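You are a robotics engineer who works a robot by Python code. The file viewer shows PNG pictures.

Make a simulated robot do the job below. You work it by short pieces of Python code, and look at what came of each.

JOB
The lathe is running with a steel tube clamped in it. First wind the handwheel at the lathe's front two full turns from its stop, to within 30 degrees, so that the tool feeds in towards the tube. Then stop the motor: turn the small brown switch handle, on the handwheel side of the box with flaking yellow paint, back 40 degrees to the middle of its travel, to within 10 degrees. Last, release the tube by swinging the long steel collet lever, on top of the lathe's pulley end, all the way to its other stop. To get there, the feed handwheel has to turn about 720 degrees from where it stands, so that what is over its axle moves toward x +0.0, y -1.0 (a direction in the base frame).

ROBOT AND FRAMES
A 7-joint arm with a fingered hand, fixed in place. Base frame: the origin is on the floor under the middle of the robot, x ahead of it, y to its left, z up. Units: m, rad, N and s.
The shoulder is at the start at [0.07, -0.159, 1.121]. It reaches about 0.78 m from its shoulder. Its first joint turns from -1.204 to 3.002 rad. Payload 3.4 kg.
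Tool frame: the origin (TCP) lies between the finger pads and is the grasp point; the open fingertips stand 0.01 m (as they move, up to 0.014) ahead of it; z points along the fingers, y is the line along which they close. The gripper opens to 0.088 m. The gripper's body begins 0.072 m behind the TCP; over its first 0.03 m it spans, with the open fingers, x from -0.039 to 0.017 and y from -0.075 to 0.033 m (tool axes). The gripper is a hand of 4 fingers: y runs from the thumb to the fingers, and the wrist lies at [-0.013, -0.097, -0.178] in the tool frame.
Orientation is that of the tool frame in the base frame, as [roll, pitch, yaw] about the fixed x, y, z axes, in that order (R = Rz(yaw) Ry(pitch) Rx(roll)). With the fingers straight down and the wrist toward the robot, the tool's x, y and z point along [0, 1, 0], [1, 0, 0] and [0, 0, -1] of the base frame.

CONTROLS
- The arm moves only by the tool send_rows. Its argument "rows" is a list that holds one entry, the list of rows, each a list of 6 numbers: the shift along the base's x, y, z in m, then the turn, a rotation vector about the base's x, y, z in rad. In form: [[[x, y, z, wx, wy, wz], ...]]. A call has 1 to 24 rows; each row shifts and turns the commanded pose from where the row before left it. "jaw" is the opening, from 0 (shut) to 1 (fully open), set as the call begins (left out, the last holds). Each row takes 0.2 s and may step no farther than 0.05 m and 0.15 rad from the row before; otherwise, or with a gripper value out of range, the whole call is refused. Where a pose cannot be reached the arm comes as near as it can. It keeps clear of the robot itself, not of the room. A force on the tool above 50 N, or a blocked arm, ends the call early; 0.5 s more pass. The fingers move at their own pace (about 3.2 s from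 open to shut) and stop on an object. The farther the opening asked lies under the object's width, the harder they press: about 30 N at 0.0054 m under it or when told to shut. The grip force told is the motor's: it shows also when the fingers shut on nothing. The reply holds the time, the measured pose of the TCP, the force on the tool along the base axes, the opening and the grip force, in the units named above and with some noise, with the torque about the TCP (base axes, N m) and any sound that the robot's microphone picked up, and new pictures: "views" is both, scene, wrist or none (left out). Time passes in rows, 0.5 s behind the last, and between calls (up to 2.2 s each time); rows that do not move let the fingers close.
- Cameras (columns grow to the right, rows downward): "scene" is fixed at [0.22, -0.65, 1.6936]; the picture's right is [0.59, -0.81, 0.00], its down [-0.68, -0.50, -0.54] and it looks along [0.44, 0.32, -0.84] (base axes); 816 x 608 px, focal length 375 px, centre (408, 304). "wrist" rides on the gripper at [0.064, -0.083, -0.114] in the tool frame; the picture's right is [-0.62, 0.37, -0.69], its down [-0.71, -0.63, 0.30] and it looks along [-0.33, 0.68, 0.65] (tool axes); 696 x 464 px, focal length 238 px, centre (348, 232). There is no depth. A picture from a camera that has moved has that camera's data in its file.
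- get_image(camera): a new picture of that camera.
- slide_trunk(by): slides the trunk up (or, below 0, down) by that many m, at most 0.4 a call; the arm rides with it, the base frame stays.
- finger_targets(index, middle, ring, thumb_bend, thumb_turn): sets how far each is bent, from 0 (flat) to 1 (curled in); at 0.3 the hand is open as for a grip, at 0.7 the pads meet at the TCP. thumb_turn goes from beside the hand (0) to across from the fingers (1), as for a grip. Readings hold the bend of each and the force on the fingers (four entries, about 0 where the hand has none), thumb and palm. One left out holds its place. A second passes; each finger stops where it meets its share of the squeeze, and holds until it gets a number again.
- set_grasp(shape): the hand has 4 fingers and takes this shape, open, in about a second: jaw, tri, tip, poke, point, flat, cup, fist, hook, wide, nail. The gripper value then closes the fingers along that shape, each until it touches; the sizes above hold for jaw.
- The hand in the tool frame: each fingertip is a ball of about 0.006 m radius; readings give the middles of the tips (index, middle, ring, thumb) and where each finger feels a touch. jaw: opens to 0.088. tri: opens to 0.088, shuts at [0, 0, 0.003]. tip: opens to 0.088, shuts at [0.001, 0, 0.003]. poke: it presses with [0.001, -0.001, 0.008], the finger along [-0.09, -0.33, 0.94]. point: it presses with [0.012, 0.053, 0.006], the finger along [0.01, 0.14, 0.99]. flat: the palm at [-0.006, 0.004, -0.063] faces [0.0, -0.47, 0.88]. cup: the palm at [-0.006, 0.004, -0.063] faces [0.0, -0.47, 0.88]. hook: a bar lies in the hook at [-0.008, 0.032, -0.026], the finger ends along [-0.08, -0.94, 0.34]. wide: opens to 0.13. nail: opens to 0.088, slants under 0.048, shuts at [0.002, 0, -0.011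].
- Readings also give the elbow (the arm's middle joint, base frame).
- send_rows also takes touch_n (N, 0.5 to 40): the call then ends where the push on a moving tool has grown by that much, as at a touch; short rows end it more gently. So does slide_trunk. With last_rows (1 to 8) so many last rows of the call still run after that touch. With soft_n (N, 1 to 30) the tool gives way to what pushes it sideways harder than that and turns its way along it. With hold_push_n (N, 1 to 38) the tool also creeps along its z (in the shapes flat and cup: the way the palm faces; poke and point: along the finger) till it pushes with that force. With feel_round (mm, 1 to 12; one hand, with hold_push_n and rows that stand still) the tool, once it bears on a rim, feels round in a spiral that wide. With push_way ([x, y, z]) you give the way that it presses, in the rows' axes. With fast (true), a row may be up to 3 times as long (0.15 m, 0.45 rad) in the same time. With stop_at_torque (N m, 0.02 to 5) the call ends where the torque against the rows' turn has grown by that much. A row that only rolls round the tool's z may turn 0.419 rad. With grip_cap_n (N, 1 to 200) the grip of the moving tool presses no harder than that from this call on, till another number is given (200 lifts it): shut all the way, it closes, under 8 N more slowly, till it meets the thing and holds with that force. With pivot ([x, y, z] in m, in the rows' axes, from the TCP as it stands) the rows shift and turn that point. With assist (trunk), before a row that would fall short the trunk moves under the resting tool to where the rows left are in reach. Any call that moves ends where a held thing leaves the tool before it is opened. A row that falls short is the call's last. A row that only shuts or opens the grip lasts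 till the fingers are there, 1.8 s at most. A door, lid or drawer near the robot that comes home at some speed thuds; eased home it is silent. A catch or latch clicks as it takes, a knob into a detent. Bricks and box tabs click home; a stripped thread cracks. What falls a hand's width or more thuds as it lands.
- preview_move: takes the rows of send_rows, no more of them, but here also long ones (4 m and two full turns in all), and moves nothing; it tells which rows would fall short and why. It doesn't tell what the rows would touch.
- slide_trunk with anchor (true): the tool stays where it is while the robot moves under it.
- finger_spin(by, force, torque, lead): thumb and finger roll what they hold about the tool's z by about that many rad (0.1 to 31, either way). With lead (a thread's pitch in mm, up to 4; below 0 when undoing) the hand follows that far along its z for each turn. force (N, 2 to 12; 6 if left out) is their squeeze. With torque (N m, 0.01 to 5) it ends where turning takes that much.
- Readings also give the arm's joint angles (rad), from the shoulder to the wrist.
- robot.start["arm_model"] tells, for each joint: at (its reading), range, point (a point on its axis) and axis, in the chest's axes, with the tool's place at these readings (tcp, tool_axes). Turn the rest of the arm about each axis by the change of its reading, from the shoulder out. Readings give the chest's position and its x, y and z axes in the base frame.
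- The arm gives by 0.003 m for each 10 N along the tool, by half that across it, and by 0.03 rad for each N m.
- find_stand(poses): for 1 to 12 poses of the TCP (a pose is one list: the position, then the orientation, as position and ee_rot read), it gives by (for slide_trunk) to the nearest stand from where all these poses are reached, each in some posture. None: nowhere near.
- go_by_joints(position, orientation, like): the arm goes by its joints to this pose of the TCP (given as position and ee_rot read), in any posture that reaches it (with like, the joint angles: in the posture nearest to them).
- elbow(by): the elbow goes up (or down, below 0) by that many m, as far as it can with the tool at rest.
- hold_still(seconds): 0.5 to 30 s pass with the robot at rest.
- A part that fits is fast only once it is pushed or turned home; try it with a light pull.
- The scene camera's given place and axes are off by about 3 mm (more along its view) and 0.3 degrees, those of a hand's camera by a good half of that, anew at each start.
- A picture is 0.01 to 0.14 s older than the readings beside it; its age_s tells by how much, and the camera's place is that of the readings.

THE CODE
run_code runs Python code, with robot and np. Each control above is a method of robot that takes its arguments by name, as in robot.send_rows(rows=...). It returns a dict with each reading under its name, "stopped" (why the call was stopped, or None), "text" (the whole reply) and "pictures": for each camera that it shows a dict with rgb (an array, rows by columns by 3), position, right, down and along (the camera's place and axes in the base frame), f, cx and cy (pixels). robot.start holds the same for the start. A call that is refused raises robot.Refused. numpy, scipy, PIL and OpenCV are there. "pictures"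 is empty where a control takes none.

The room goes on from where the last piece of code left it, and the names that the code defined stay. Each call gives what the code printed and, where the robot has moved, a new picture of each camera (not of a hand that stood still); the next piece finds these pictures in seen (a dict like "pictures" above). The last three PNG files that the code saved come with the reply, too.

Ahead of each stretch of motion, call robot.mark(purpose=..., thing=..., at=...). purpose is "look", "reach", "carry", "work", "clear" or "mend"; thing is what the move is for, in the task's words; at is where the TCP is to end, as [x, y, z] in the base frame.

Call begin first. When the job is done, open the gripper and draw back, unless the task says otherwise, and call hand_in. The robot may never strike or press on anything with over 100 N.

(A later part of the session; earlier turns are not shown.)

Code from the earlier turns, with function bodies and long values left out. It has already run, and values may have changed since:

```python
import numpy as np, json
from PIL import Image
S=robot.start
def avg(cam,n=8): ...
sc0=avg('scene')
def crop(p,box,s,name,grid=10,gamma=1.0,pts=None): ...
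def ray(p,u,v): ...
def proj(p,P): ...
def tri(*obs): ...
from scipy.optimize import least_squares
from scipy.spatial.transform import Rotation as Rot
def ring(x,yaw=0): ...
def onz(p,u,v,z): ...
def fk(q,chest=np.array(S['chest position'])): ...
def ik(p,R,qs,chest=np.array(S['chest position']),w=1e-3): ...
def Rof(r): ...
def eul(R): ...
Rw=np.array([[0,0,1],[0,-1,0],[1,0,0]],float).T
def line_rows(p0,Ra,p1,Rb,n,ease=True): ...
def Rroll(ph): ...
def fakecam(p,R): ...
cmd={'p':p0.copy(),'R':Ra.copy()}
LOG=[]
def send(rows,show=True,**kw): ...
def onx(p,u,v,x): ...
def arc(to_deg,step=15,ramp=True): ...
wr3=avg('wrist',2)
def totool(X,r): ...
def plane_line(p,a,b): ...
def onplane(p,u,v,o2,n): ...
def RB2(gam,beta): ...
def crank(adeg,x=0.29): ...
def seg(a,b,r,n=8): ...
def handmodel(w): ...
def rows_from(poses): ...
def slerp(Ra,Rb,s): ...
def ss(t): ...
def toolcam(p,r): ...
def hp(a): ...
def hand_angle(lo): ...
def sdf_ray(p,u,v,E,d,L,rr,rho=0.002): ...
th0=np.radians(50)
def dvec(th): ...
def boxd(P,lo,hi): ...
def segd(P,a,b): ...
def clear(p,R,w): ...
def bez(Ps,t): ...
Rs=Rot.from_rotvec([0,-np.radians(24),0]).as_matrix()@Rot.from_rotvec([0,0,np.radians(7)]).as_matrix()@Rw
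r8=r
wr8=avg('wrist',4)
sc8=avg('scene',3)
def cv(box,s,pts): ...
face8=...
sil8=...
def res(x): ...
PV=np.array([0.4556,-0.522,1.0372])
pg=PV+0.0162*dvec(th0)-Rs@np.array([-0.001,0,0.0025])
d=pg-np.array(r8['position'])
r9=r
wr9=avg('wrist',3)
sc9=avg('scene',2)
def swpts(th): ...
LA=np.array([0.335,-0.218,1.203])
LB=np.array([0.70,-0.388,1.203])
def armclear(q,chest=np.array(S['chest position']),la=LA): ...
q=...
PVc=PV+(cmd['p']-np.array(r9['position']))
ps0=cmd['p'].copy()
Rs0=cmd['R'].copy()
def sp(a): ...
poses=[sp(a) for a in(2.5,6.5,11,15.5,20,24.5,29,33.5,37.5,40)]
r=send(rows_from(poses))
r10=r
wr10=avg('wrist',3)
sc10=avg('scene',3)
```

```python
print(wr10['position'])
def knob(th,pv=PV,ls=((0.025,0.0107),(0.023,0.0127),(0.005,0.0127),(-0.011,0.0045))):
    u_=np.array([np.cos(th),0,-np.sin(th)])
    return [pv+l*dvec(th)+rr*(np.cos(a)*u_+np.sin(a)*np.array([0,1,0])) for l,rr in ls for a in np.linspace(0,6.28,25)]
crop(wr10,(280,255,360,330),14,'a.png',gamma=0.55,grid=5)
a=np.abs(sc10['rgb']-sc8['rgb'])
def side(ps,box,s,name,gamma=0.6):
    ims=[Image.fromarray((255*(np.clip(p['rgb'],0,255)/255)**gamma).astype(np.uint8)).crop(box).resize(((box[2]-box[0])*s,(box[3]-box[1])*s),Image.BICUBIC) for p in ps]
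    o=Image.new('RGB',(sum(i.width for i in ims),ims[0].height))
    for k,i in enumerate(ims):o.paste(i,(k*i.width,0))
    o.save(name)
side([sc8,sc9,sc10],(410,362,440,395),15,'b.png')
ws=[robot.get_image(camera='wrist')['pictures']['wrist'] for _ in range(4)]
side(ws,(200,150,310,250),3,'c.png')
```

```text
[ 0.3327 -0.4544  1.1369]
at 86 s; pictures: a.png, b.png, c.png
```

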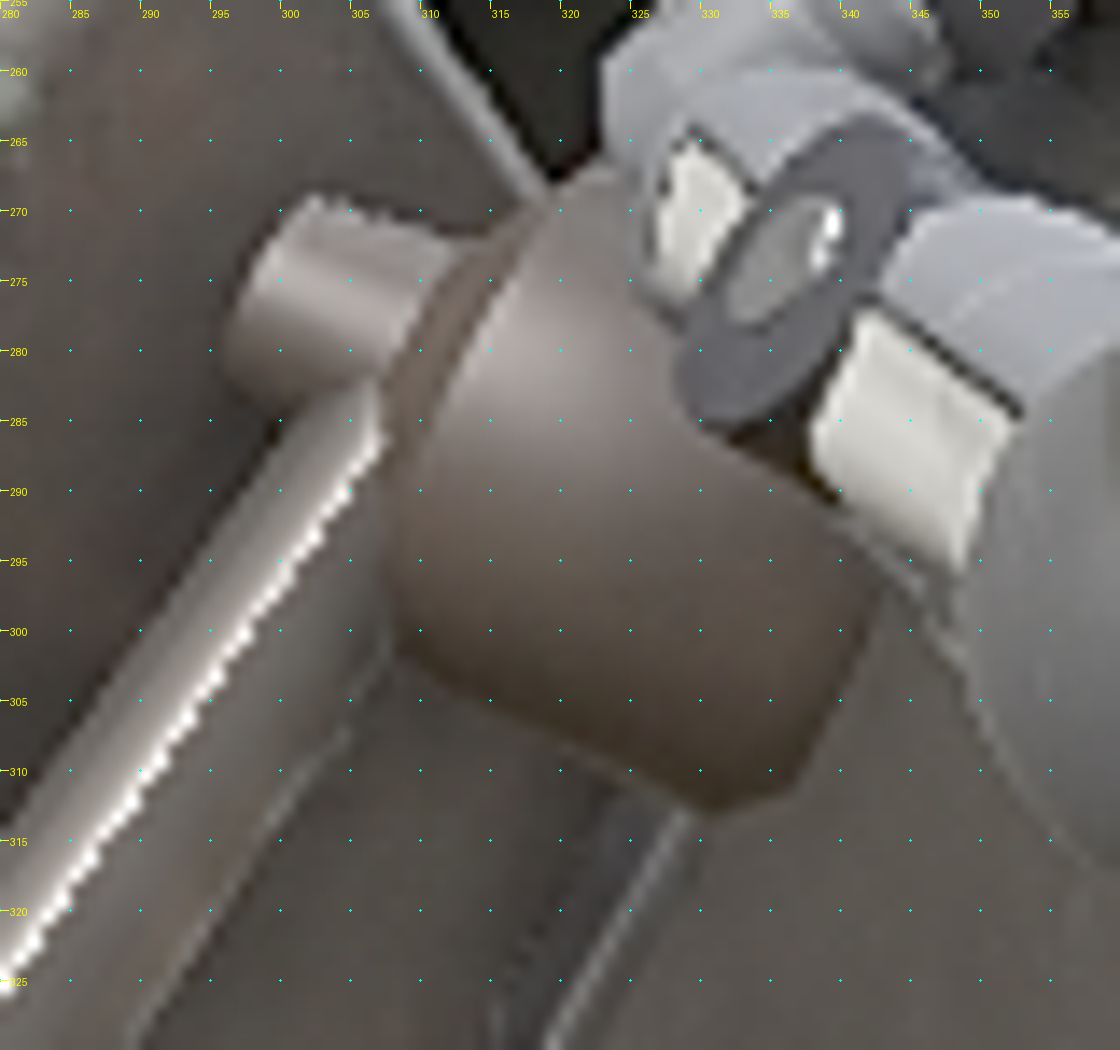

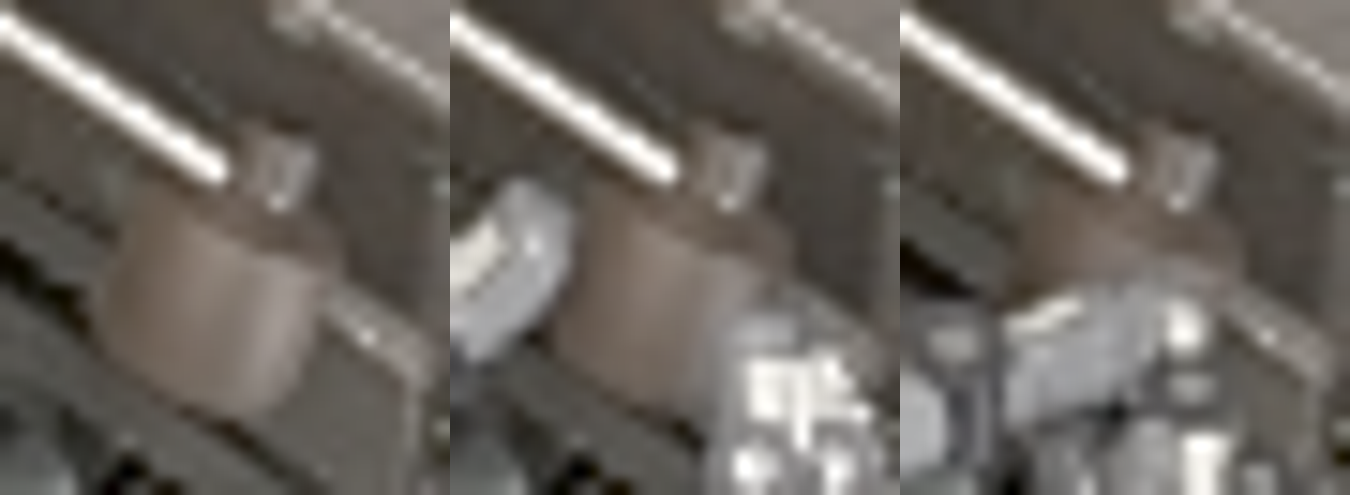

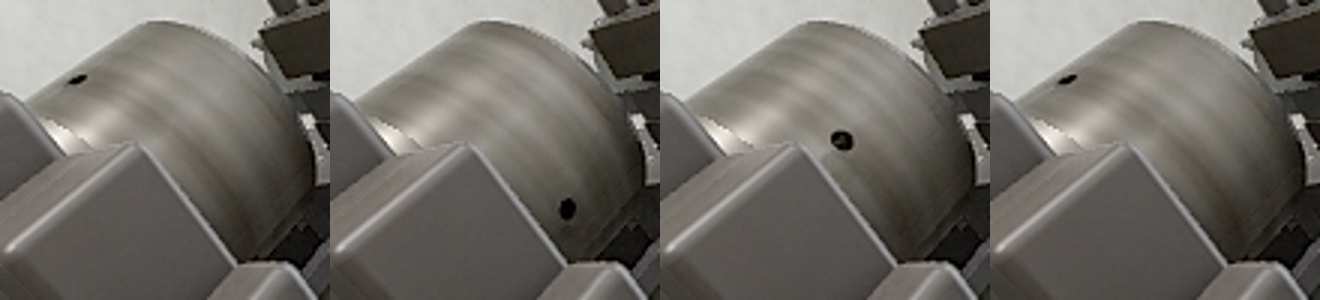

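```python
def thline(p,a,b):
    o,n=plane_line(p,a,b);return np.degrees(np.arctan2(-n[2],n[0]))%180
c10=lambda pts:cv((280,255),14,pts)
print('side',thline(wr10,*c10([(440,682),(700,810)])),'pin',thline(wr10,*c10([(315,198),(480,240)])))
# top face visibility
for t in(40,45,50,55):
    d=dvec(np.radians(t))
    for l in(-0.011,0.003,0.025):
        v=wr10['position']-(PV+l*d);print(t,l,round(np.degrees(np.arcsin(-d@v/np.linalg.norm(v))),1),end=' | ')
    print()
# joint fit, surface of revolution
def prof_sdf(P,pv,d,prof):
    ax=(P-pv)@d;ra=np.linalg.norm(P-pv-np.outer(ax,d),axis=1);X=np.c_[ax,ra];m=np.full(len(P),-9.);dm=np.full(len(P),9.)
    for a,b in zip(prof[:-1],prof[1:]):
        e=b-a;n=np.array([-e[1],e[0]])/np.linalg.norm(e);m=np.maximum(m,(X-a)@n)
        t=np.clip((X-a)@e/(e@e),0,1);dm=np.minimum(dm,np.linalg.norm(X-a-np.outer(t,e),axis=1))
    return np.where(m>0,dm,m)
c9=lambda pts:cv((260,210),7,pts)
OBS=[
 dict(p=wr8,face=face8,sil=sil8,pin=cv((210,210),7,[(421,535),(430,508)]),shaft=cv((210,210),7,[(193,888),(430,585),(272,932),(470,660)]),top=[]),
 dict(p=wr9,face=c9([(600,360),(565,375),(540,420),(528,480),(528,530),(635,378),(655,420),(663,480)]),sil=c9([(470,329),(540,330),(410,341),(365,375),(333,430),(327,490),(340,560)]),pin=c9([(293,460),(305,428),(300,495)]),shaft=c9([(118,805),(320,515),(212,862),(335,680)]),top=[]),
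 dict(p=wr10,face=[],sil=c10([(440,682),(570,745),(700,810),(760,806),(800,785),(840,695),(878,600),(395,635),(383,520),(382,420),(415,320),(480,245),(560,182)]),pin=c10([(315,198),(400,218),(470,238),(262,262),(222,345),(235,385),(275,412)]),shaft=c10([(10,820),(280,425),(140,1040),(385,665)]),top=c10([(520,272),(470,350),(435,420)])),
]
def res(x,fixth=None):
    pv0=x[:3];th=x[3] if fixth is None else fixth;d=dvec(th);l0,l1,rr,rt,re,ct,ce,lp,rp,rs=x[4:14];o=[]
    prof=np.array([(l0,0),(l0,rt),(l0+ct,rr),(l1-ce,rr),(l1,re),(l1,0)]);pp=np.array([(lp,0),(lp,rp),(0.01,rp),(0.01,0)])
    for k,ob in enumerate(OBS):
        p=ob['p'];pv=pv0+x[14+3*k:17+3*k]
        for u,v in ob['face']: E=pv+l1*d;o.append(np.linalg.norm(onplane(p,u,v,E,d)-E)-re)
        for key,pr in(('sil',prof),('pin',pp)):
            for u,v in ob[key]:
                oo,w=ray(p,u,v);t0=(pv-oo)@w;o.append(prof_sdf(oo+np.outer(t0+np.linspace(-.035,.035,500),w),pv,d,pr).min())
        for u,v in ob['top']:
            oo,w=ray(p,u,v);Pk=np.array(knob(th,pv,((l0,rt),)));Pk=pv+l0*d+rt*(np.outer(np.cos(np.linspace(0,6.28,600)),[np.cos(th),0,-np.sin(th)])+np.outer(np.sin(np.linspace(0,6.28,600)),[0,1,0]))
            Pk=Pk[(Pk-pv-l0*d)@w<0];q_=Pk-oo;o.append(np.linalg.norm(q_-np.outer(q_@w,w),axis=1).min())
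        for u,v in ob['shaft']:
            oo,w=ray(p,u,v);n=np.cross(w,[0,1,0]);n/=np.linalg.norm(n);o.append(abs((pv-oo)@n)-rs)
    return np.r_[o,0.15*x[14:],0.1*(pv0-PV)]*1000
x0=np.r_[PV,0.8,0.003,0.025,0.0127,0.009,0.0105,0.002,0.002,-0.011,0.005,0.0045,np.zeros(9)]
f=least_squares(res,x0,x_scale=np.r_[[1e-3]*3,0.05,[1e-3]*19]);print(np.degrees(f.x[3]),f.cost,f.x);FK=f.x.copy()
for t in(40,45,50,55):
    g=least_squares(res,f.x,x_scale=np.r_[[1e-3]*3,0.05,[1e-3]*19],kwargs=dict(fixth=np.radians(t)));print(t,g.cost)
```

```text
side 62.66820498075834 pin 79.5926279446085
40 -0.011 -4.5 | 40 0.003 0.1 | 40 0.025 7.4 | 
45 -0.011 -9.1 | 45 0.003 -4.5 | 45 0.025 2.9 | 
50 -0.011 -13.6 | 50 0.003 -9.1 | 50 0.025 -1.7 | 
55 -0.011 -18.1 | 55 0.003 -13.7 | 55 0.025 -6.3 | 
51.66754336387993 10.830476884053807 [ 0.4497 -0.5201  1.0367  0.9018  0.0012  0.0234  0.0127  0.0116  0.0099
  0.0017  0.0036 -0.0098  0.0058  0.0046 -0.003   0.0009 -0.0008 -0.0009
 -0.0002 -0.0011  0.0013  0.0002  0.0017]
40 14.385286059713248
45 17.729162523168792
50 11.475031977098213
55 5.190436424992078
at 86 s; pictures: none, as the robot has not moved
```

```python
print('plate top +y corner',tri((wr3,15.5,440.5),(wr8,309,332),(wr9,347.5,332),(wr10,318.5,331)))
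print('plate top -y corner',tri((wr3,87,374),(wr8,334.5,291.3)))
print('plate low +y corner',tri((wr8,365,371),(wr9,415,374)))
print('wall corner',tri((wr8,272,261.5),(wr9,300.5,248.5),(wr10,295,238),(sc0,441,369)))
crop(wr10,(270,270,420,420),7,'a.png',gamma=0.5,grid=10)
crop(wr9,(300,280,480,440),6,'b.png',gamma=0.5,grid=10)
```

```text
plate top +y corner (array([ 0.4592, -0.5037,  0.9996]), [array([0.3, 0.2]), array([0.1, 1. ]), array([-0.7, -1.1]), array([ 0.3, -0.2])])
plate top -y corner (array([ 0.4588, -0.5438,  0.9995]), [array([0.4, 0.3]), array([-0.3, -0.3])])
plate low +y corner (array([ 0.4492, -0.5016,  0.9508]), [array([ 0. , -0.6]), array([0. , 0.7])])
wall corner (array([ 0.4711, -0.5398,  1.0603]), [array([ 0.7, -0.3]), array([-1.5,  1.1]), array([-1.6,  0.1]), array([0.2, 1.1])])
at 86 s; pictures: a.png, b.png
```

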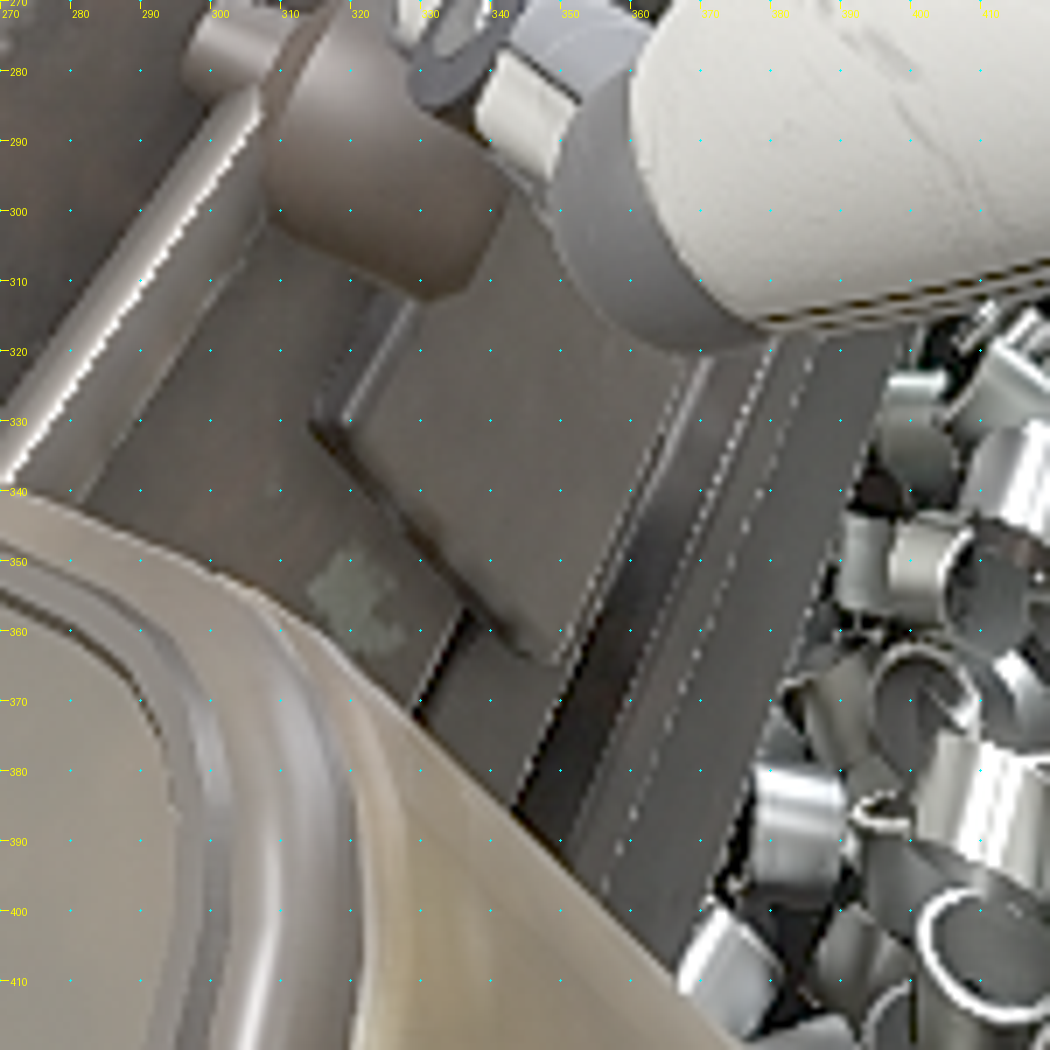

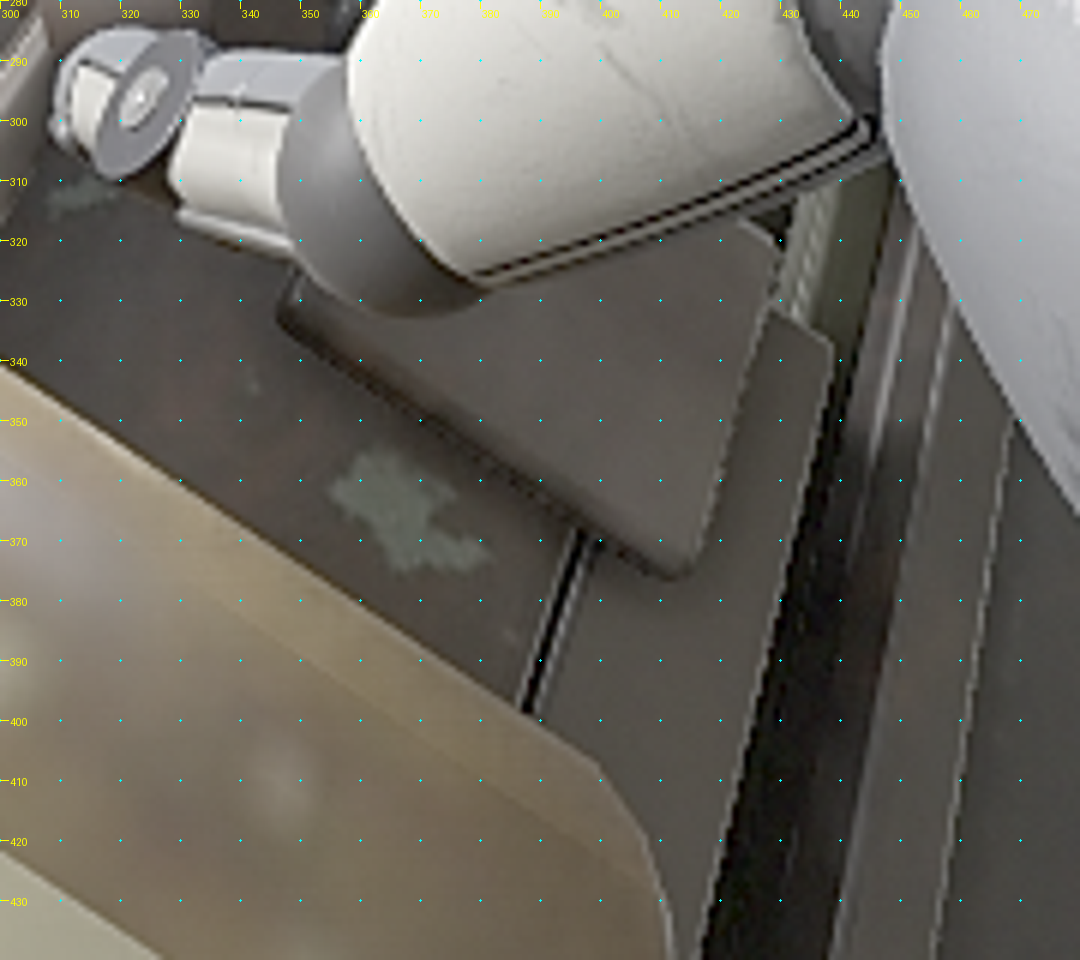

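```python
print('plate low',tri((wr8,365,371),(wr9,415,374),(wr10,349,365)))
print('wall corner wrist',tri((wr8,272,261.5),(wr9,300.5,248.5),(wr10,295,238)))
print('face centre',tri((wr8,304.3,289),(wr9,345,278.5),(wr10,344,292)))
A=[];b=[]
for ob in OBS:
    s=np.array(ob['shaft']);o,n=plane_line(ob['p'],(s[0]+s[2])/2,(s[1]+s[3])/2);A.append([n[0],n[2]]);b.append(n@o+0.495*n[1]);print(n)
print('shaft',np.linalg.lstsq(np.array(A),np.array(b),rcond=None)[0])
for rr_ in(r9,r10):
    for t in rr_['touch']:
        if t is not None and not isinstance(t,str):
            X=np.array(rr_['position'])+Rof(rr_)@np.array(t);v=X-PV;print(X,'l',round(v@dvec(th0),4),'u',round(v@np.array([np.cos(th0),0,-np.sin(th0)]),4),'y',round(v[1],4))
```

```text
plate low (array([ 0.4572, -0.5036,  0.9472]), [array([ 0.8, -0.2]), array([-1.5,  0.9]), array([ 0.6, -0.3])])
wall corner wrist (array([ 0.4694, -0.5396,  1.06  ]), [array([ 0.9, -0.8]), array([-1.1,  0.5]), array([-0. ,  0.5])])
face centre (array([ 0.4367, -0.524 ,  1.0215]), [array([ 1.5, -1.6]), array([-0.8, -1.3]), array([-1.6,  2.6])])
[ 0.092  -0.0023 -0.9958]
[-0.0008  0.0148 -0.9999]
[-0.642  -0.0105 -0.7666]
shaft [0.4538 1.0359]
[ 0.4422 -0.534   1.0336] l 0.0126 u -0.0058 y -0.012
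[ 0.446  -0.5352  1.0215] l 0.0174 u 0.0059 y -0.0132
[ 0.4387 -0.5091  1.0271] l 0.0194 u -0.0031 y 0.0129
[ 0.4387 -0.5356  1.0279] l 0.0189 u -0.0037 y -0.0136
at 86 s; pictures: none, as the robot has not moved
```

```python
PV=np.array([0.4545,-0.5225,1.0365])
def uvec(th): return np.array([np.cos(th),0,-np.sin(th)])
Rv=Rot.from_rotvec([0,-np.radians(28),0]).as_matrix()@Rot.from_rotvec([0,0,np.radians(4)]).as_matrix()@Rot.from_rotvec([np.radians(15),0,0]).as_matrix()@Rw
print(Rv@np.array([0.005,0.006,0.003]),Rv@np.array([0,-0.007,0.003]))
VT=np.array([0.0025,-0.0005,0.003])
vin=PV+0.0195*dvec(th0)+0.021*uvec(th0);vpre=vin-0.028*Rv[:,2]+[0,0,-0.002]
def knobd(p,R,w,th=th0):
    Hp,Hr=handmodel(w);P=p+Hp@R.T
    return round(float((prof_sdf(P,PV,dvec(th),np.array([(0,0),(0,0.0138),(0.0245,0.0138),(0.0245,0)]))-Hr).min()),4)
v0=cmd['p']+cmd['R']@VT;N=11;poses=[]
for i in range(1,N+1):
    t=i/N;R=slerp(cmd['R'],Rv,ss(t)*0.7+0.3*t);v=bez([v0,v0+[-0.04,-0.004,0.0],vpre+[-0.03,0,0.0],vpre],t);poses.append((v-R@VT,R))
q=np.array(r10['joint angles'])
for p,R in poses:
    q,e=ik(p,R,q,w=3e-3);c=clear(p,R,0.014);print(p,knobd(p,R,0.014),c['box'],round(armclear(q),3),q.round(2))
assert min(knobd(p,R,0.014) for p,R in poses[1:])>0.002
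robot.mark(purpose='mend',thing='small brown switch handle: get under it after the pinch slipped',at=(vin-Rv@VT).tolist())
r=send(rows_from(poses),jaw=0.15,show=False);print(r['stopped'],r['position'],r['ft_force'])
if r['stopped'] is None:
    r=robot.finger_targets(index=0.70,thumb_bend=0.69,middle=0.85,ring=0.85);LOG.append(r);print(r['text'])
wr11=avg('wrist',3); sc11=avg('scene',2)
crop(wr11,(260,210,420,350),7,'a.png',gamma=0.55,grid=10,pts=swpts(th0))
crop(sc11,(360,340,460,440),10,'b.png',gamma=0.7,pts=swpts(th0))
```

```text
[ 0.0015 -0.0069  0.0045] [0.0014 0.007  0.0028]
[ 0.4264 -0.5222  1.0376] -0.0044 0.013 0.062 [ 2.35  0.28 -1.02  2.08 -0.5   1.23  2.12]
[ 0.4185 -0.523   1.0344] 0.0035 0.016 0.068 [ 2.36  0.32 -1.01  2.09 -0.49  1.3   2.11]
[ 0.4124 -0.5236  1.0296] 0.0067 0.019 0.074 [ 2.35  0.39 -0.99  2.09 -0.47  1.37  2.11]
[ 0.4081 -0.524   1.0237] 0.0107 0.022 0.08 [ 2.35  0.46 -0.95  2.08 -0.45  1.44  2.11]
[ 0.4057 -0.5243  1.0171] 0.0151 0.023 0.088 [ 2.33  0.53 -0.9   2.05 -0.43  1.52  2.11]
[ 0.4051 -0.5245  1.0104] 0.0192 0.024 0.097 [ 2.31  0.61 -0.84  2.02 -0.41  1.58  2.11]
[ 0.4062 -0.5246  1.0039] 0.0224 0.023 0.106 [ 2.29  0.68 -0.78  1.98 -0.4   1.64  2.11]
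[ 0.409  -0.5246  0.9981] 0.0243 0.021 0.114 [ 2.26  0.75 -0.7   1.94 -0.39  1.68  2.12]
[ 0.4134 -0.5246  0.9934] 0.0242 0.018 0.121 [ 2.23  0.8  -0.63  1.89 -0.38  1.7   2.12]
[ 0.4194 -0.5245  0.9903] 0.0223 0.015 0.125 [ 2.2   0.83 -0.56  1.85 -0.37  1.72  2.13]
[ 0.4269 -0.5245  0.9891] 0.0187 0.015 0.126 [ 2.17  0.85 -0.51  1.82 -0.37  1.72  2.13]
None [0.4262, -0.5259, 0.9896] [-0.6, -0.9, -0.2]
t: 89.6
position: [0.4263, -0.5257, 0.9895]
ee_rot: [-0.402, -1.041, -2.601]
ft_force: [0.3, -0.7, 0.4]
mean force: [-0.2, 0.09, 0.01]
torque: [0.01, 0.0, -0.01]
grip_width: 0.0
gripper_force: 0.0
shape: fingers
bend: [0.69, 0.81, 0.82, 0.7, 1.0]
finger forces: [0.1, 0.0, 0.1, 0.1, 0.1, 0.0]
fingertips: [[0.005, 0.0066, 0.0045], [-0.0078, -0.009, -0.0149], [-0.0207, -0.013, -0.0206], [0.0003, -0.0082, 0.0025]]
joint angles: [2.196, 0.857, -0.527, 1.827, -0.382, 1.71, 2.115]
elbow: [0.2233, -0.3818, 1.1997]
trunk travel left (down, up): [-0.744, 0.096]
chest position: [-0.0002, -0.0017, 1.1216]
chest axes: [[1.0, 0.0, -0.0003], [0.0, 1.0, 0.0019], [0.0003, -0.0019, 1.0]]
at 90 s; pictures: scene, wrist, a.png, b.png
```

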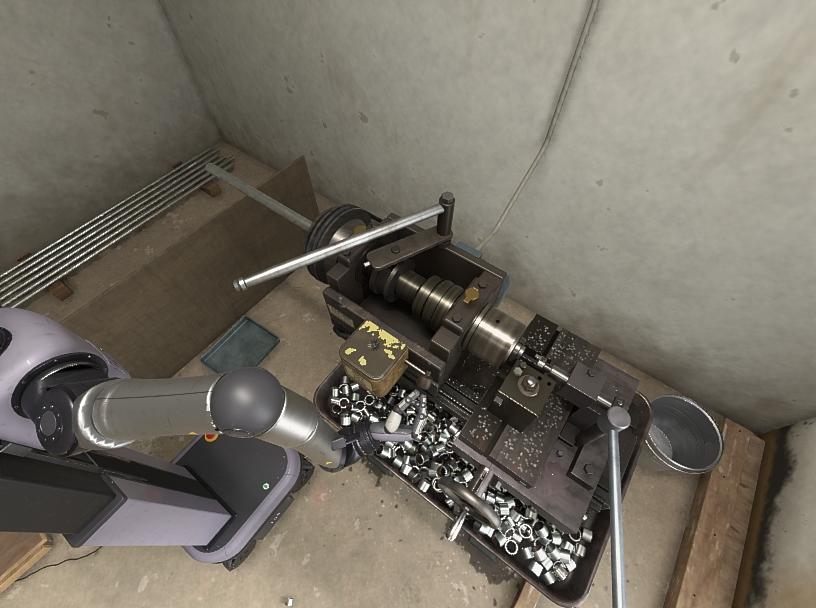

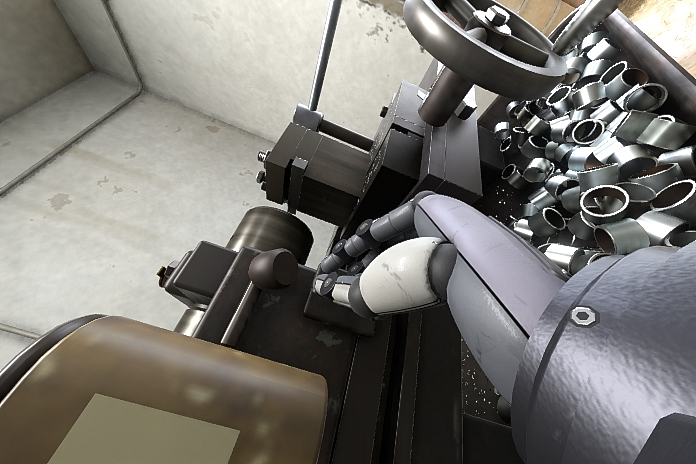

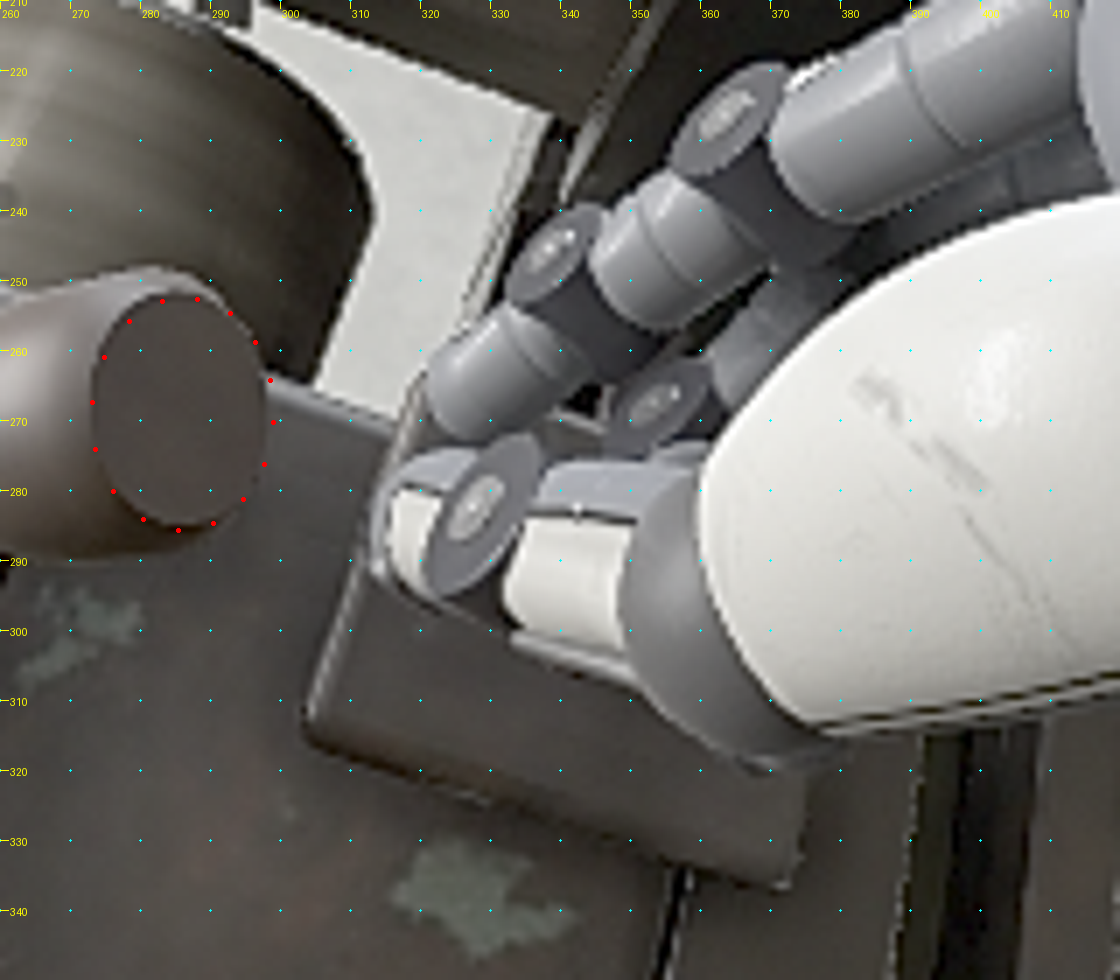

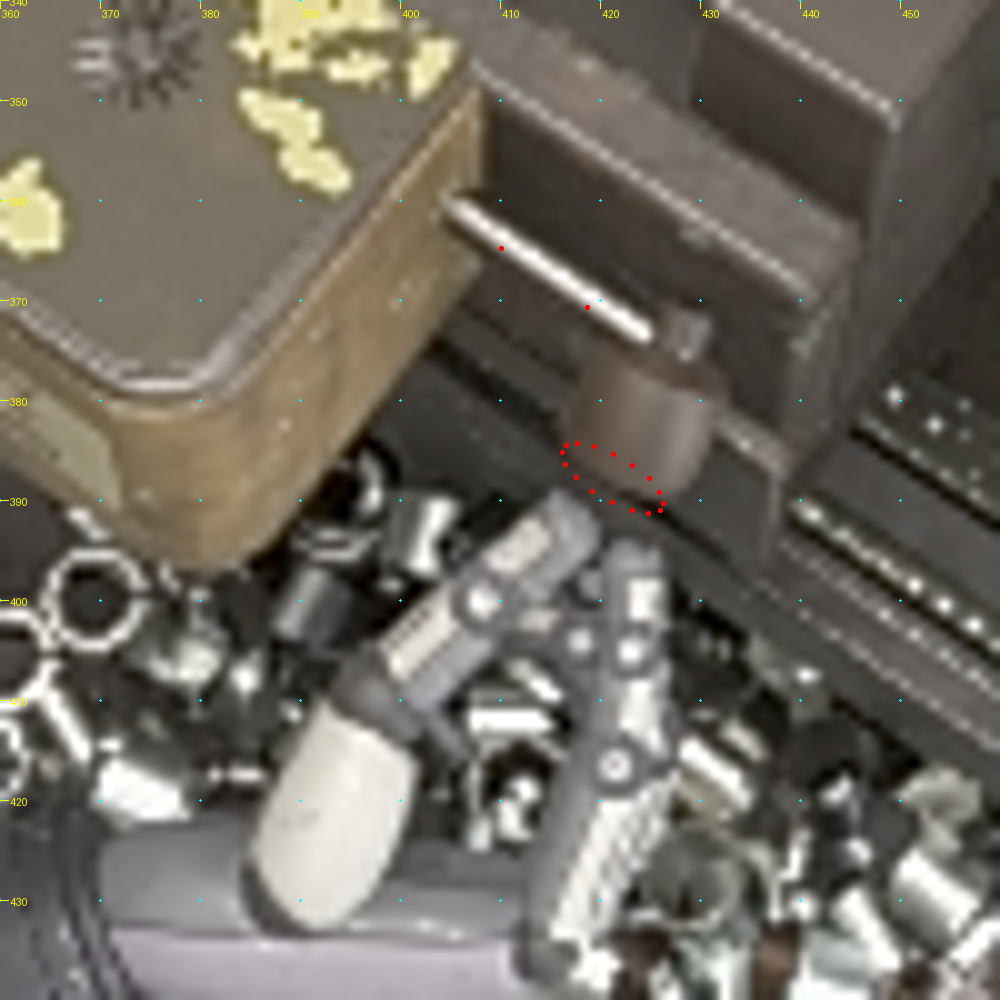

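```python
r11=r;VT=np.array([0.0026,-0.0008,0.0035]);off=np.array([0.0003,0.0008,-0.0005])
def vp(deg,l=0.0195,u=0.0182):
    t=np.radians(deg);return PV+l*dvec(t)+u*uvec(t)-Rv@VT+off
pin=vp(50,0.0195,0.021)
poses=[(cmd['p']+(pin-cmd['p'])*s+np.array([0,0,-0.0015*np.sin(np.pi*s)]),Rv) for s in(0.2,0.45,0.7,0.88,1.0)]
robot.mark(purpose='reach',thing='underside of the small brown switch handle',at=pin.tolist())
r=send(rows_from(poses),touch_n=5,show=False);print(r['stopped'],r['position'],cmd['p'],r['ft_force'],r['finger forces'],r.get('touch'))
if r['stopped'] is None:
    robot.mark(purpose='work',thing='small brown switch handle, back 40 degrees to the middle',at=vp(92).tolist())
    r=send(rows_from([(vp(a),Rv) for a in(51,57,63,69,75,81)]),touch_n=20)
wr12=avg('wrist',3); sc12=avg('scene',2)
crop(wr12,(250,210,410,350),7,'a.png',gamma=0.55,grid=10,pts=swpts(th0))
crop(sc12,(360,340,460,440),10,'b.png',gamma=0.7,pts=swpts(th0))
```

```text
None [0.4508, -0.5228, 1.0041] [ 0.4516 -0.522   1.0033] [0.6, -0.1, 0.0] [0.1, 0.1, 0.0, 0.0, 0.1, 0.0] None
t: 93.8
position: [0.435, -0.5229, 1.0122]
ee_rot: [-0.401, -1.038, -2.606]
ft_force: [-2.2, -0.9, -3.3]
torque: [0.02, -0.02, 0.05]
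grip_width: 0.0008
gripper_force: 1.8
shape: fingers
bend: [0.69, 0.84, 0.85, 0.7, 1.0]
finger forces: [1.6, 0.0, 0.0, 0.0, 1.9, 0.1]
fingertips: [[0.0032, 0.0066, 0.0031], [-0.0084, -0.0115, -0.0208], [-0.0214, -0.0132, -0.0273], [-0.0004, -0.0092, 0.0027]]
touch: [[0.0073, 0.0037, 0.0054], -, -, [0.0046, -0.007, 0.0063]]
joint angles: [2.274, 0.798, -0.574, 1.871, -0.356, 1.681, 2.124]
elbow: [0.2266, -0.3711, 1.2217]
joints allow a turn about the tool's z of: [0.873, -5.236]
trunk travel left (down, up): [-0.744, 0.096]
chest position: [0.0006, -0.003, 1.1202]
chest axes: [[1.0, -0.0003, -0.0001], [0.0003, 1.0, 0.0023], [0.0001, -0.0023, 1.0]]
cmd [ 0.4366 -0.522   1.0109]
at 94 s; pictures: scene, wrist, a.png, b.png
```

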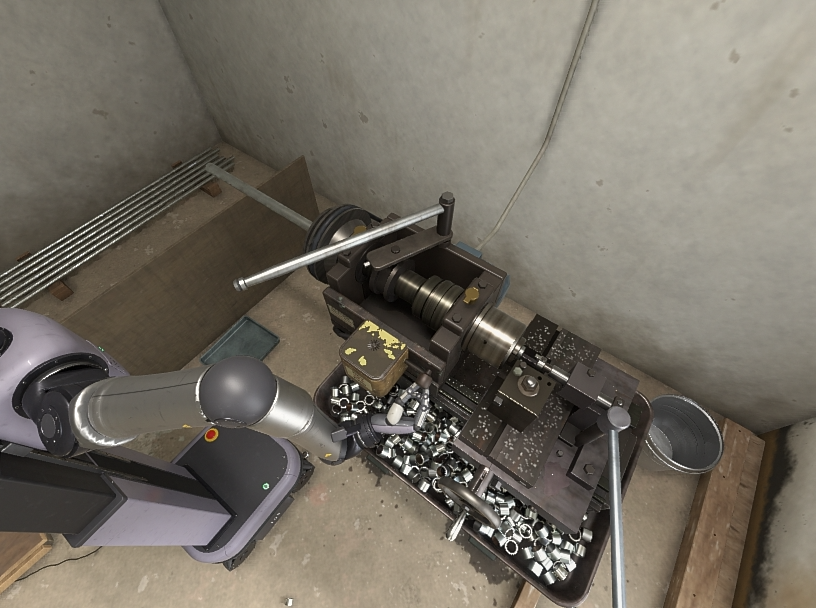

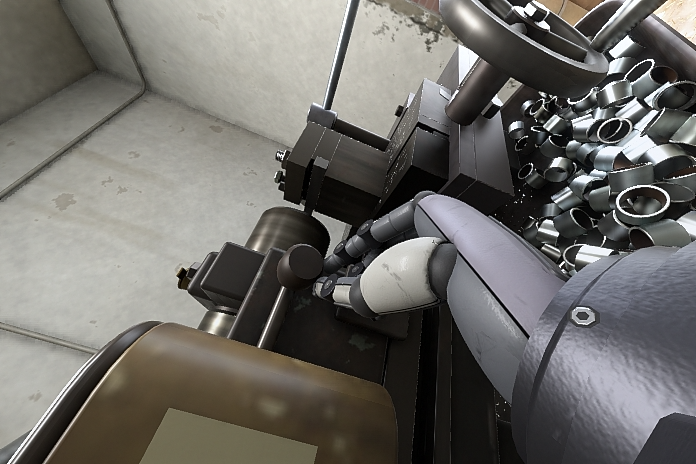

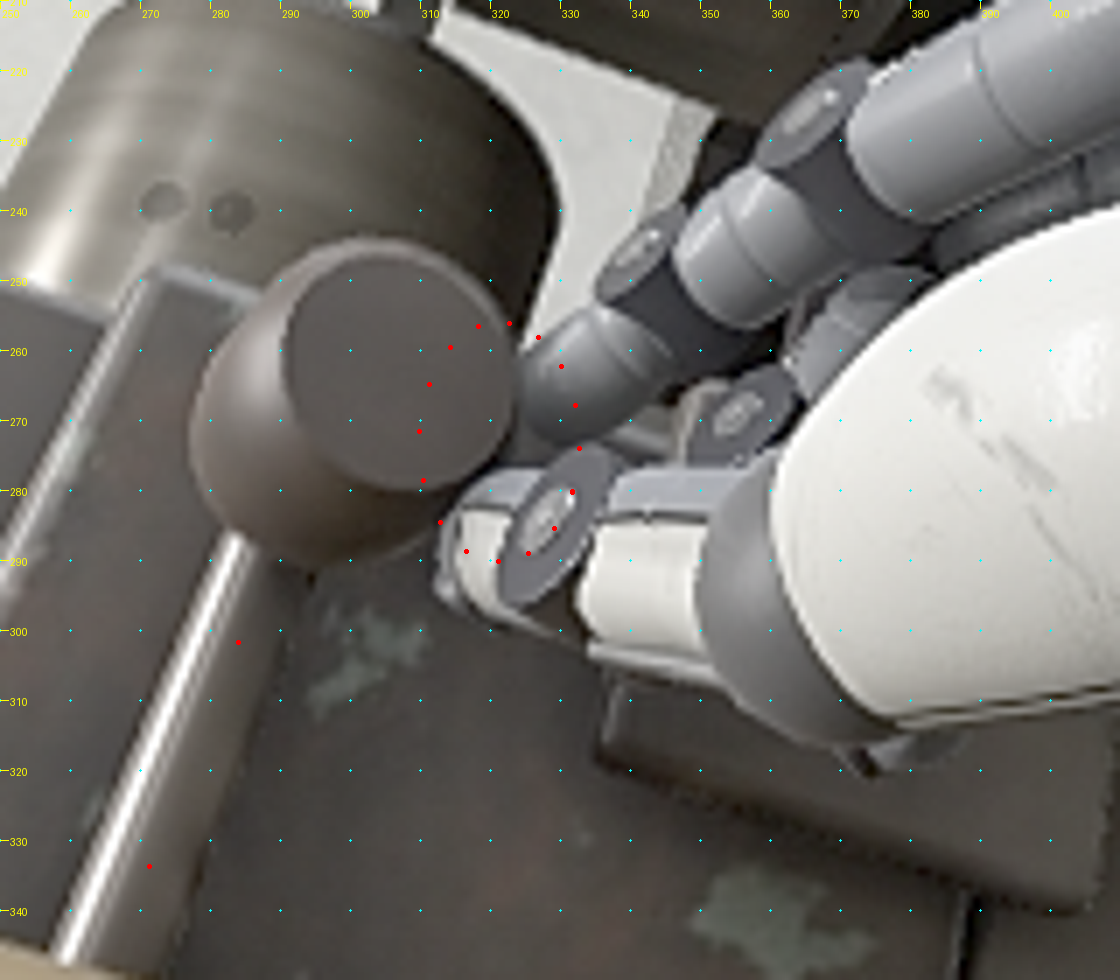

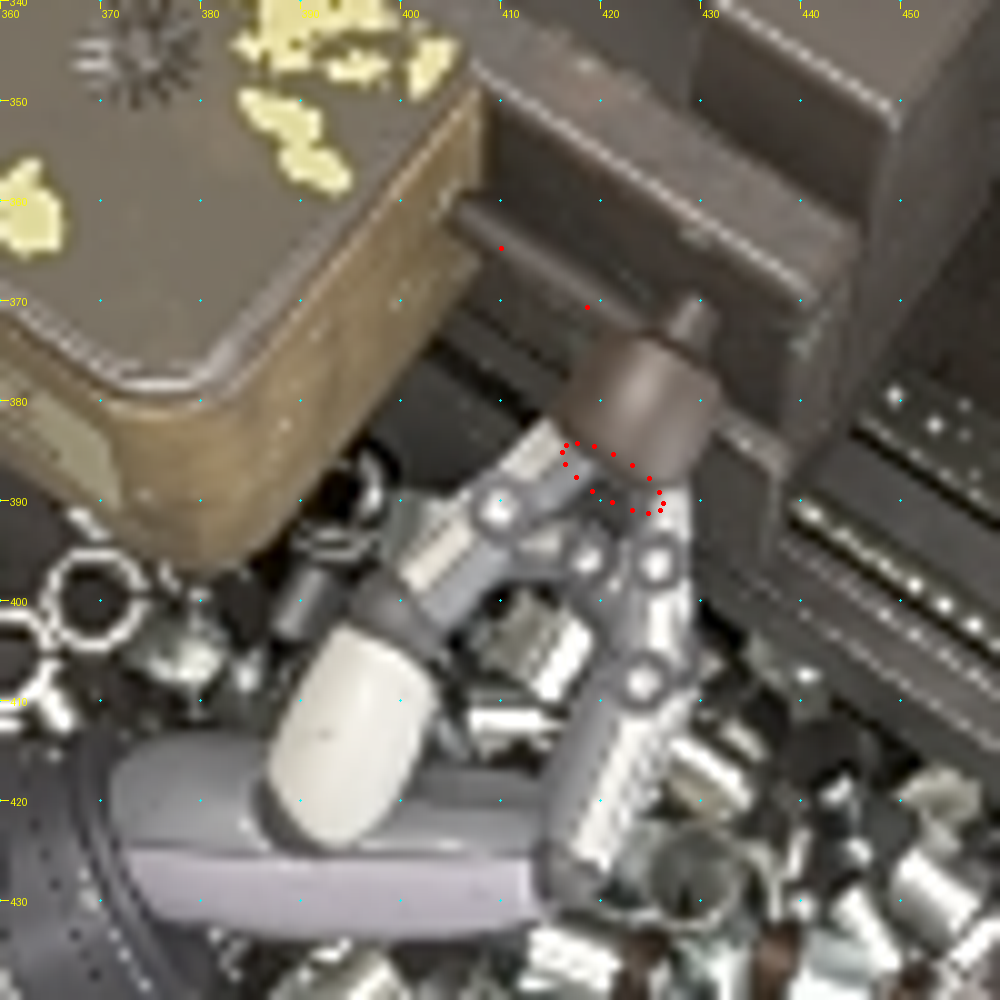

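```python
def swang(p,u,v):
    f=least_squares(lambda x:proj(p,PV+[0,x[1],0]+0.025*dvec(x[0]))-[u,v],[1.2,0]);return np.degrees(f.x[0]),f.x[1]
print(swang(wr8,304.3,289),swang(wr11,285.5,268.2),swang(wr12,306.7,262.8))
r12=r
```

```text
(np.float64(53.66434447654928), np.float64(0.0010070282982279908)) (np.float64(52.83863679167076), np.float64(6.566960865436989e-05)) (np.float64(78.9168384217844), np.float64(-0.0008465904769066102))
at 94 s; pictures: none, as the robot has not moved
```

```python
robot.mark(purpose='work',thing='small brown switch handle, back 40 degrees to the middle',at=vp(94).tolist())
r=send(rows_from([(vp(a),Rv) for a in(85.5,90,94)]),touch_n=15)
wr13=avg('wrist',3); sc13=avg('scene',2)
crop(wr13,(250,210,410,350),7,'a.png',gamma=0.55,grid=10,pts=swpts(np.radians(92)))
ws=[robot.get_image(camera='wrist')['pictures']['wrist'] for _ in range(6)]
side(ws,(245,200,345,280),2,'c.png')
```

```text
t: 95.7
position: [0.4309, -0.5228, 1.0169]
ee_rot: [-0.402, -1.041, -2.602]
ft_force: [1.2, 0.2, -0.3]
torque: [0.0, 0.02, 0.03]
grip_width: 0.0009
gripper_force: 0.3
shape: fingers
bend: [0.7, 0.84, 0.85, 0.68, 1.0]
finger forces: [1.0, 0.1, 0.0, 0.1, 0.9, 0.0]
fingertips: [[0.0052, 0.007, 0.0027], [-0.0084, -0.011, -0.023], [-0.0214, -0.0132, -0.0273], [0.001, -0.0074, 0.0022]]
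touch: [[0.0072, 0.0052, 0.0054], -, -, [0.0058, -0.006, 0.0052]]
joint angles: [2.293, 0.789, -0.599, 1.887, -0.36, 1.681, 2.133]
elbow: [0.2254, -0.3709, 1.2256]
joints allow a turn about the tool's z of: [0.873, -5.236]
trunk travel left (down, up): [-0.744, 0.096]
chest position: [0.0011, -0.0011, 1.1206]
chest axes: [[1.0, 0.0, -0.0006], [0.0, 1.0, 0.0021], [0.0006, -0.0021, 1.0]]
heard: click
cmd [ 0.4323 -0.522   1.0152]
at 97 s; pictures: scene, wrist, a.png, c.png
```

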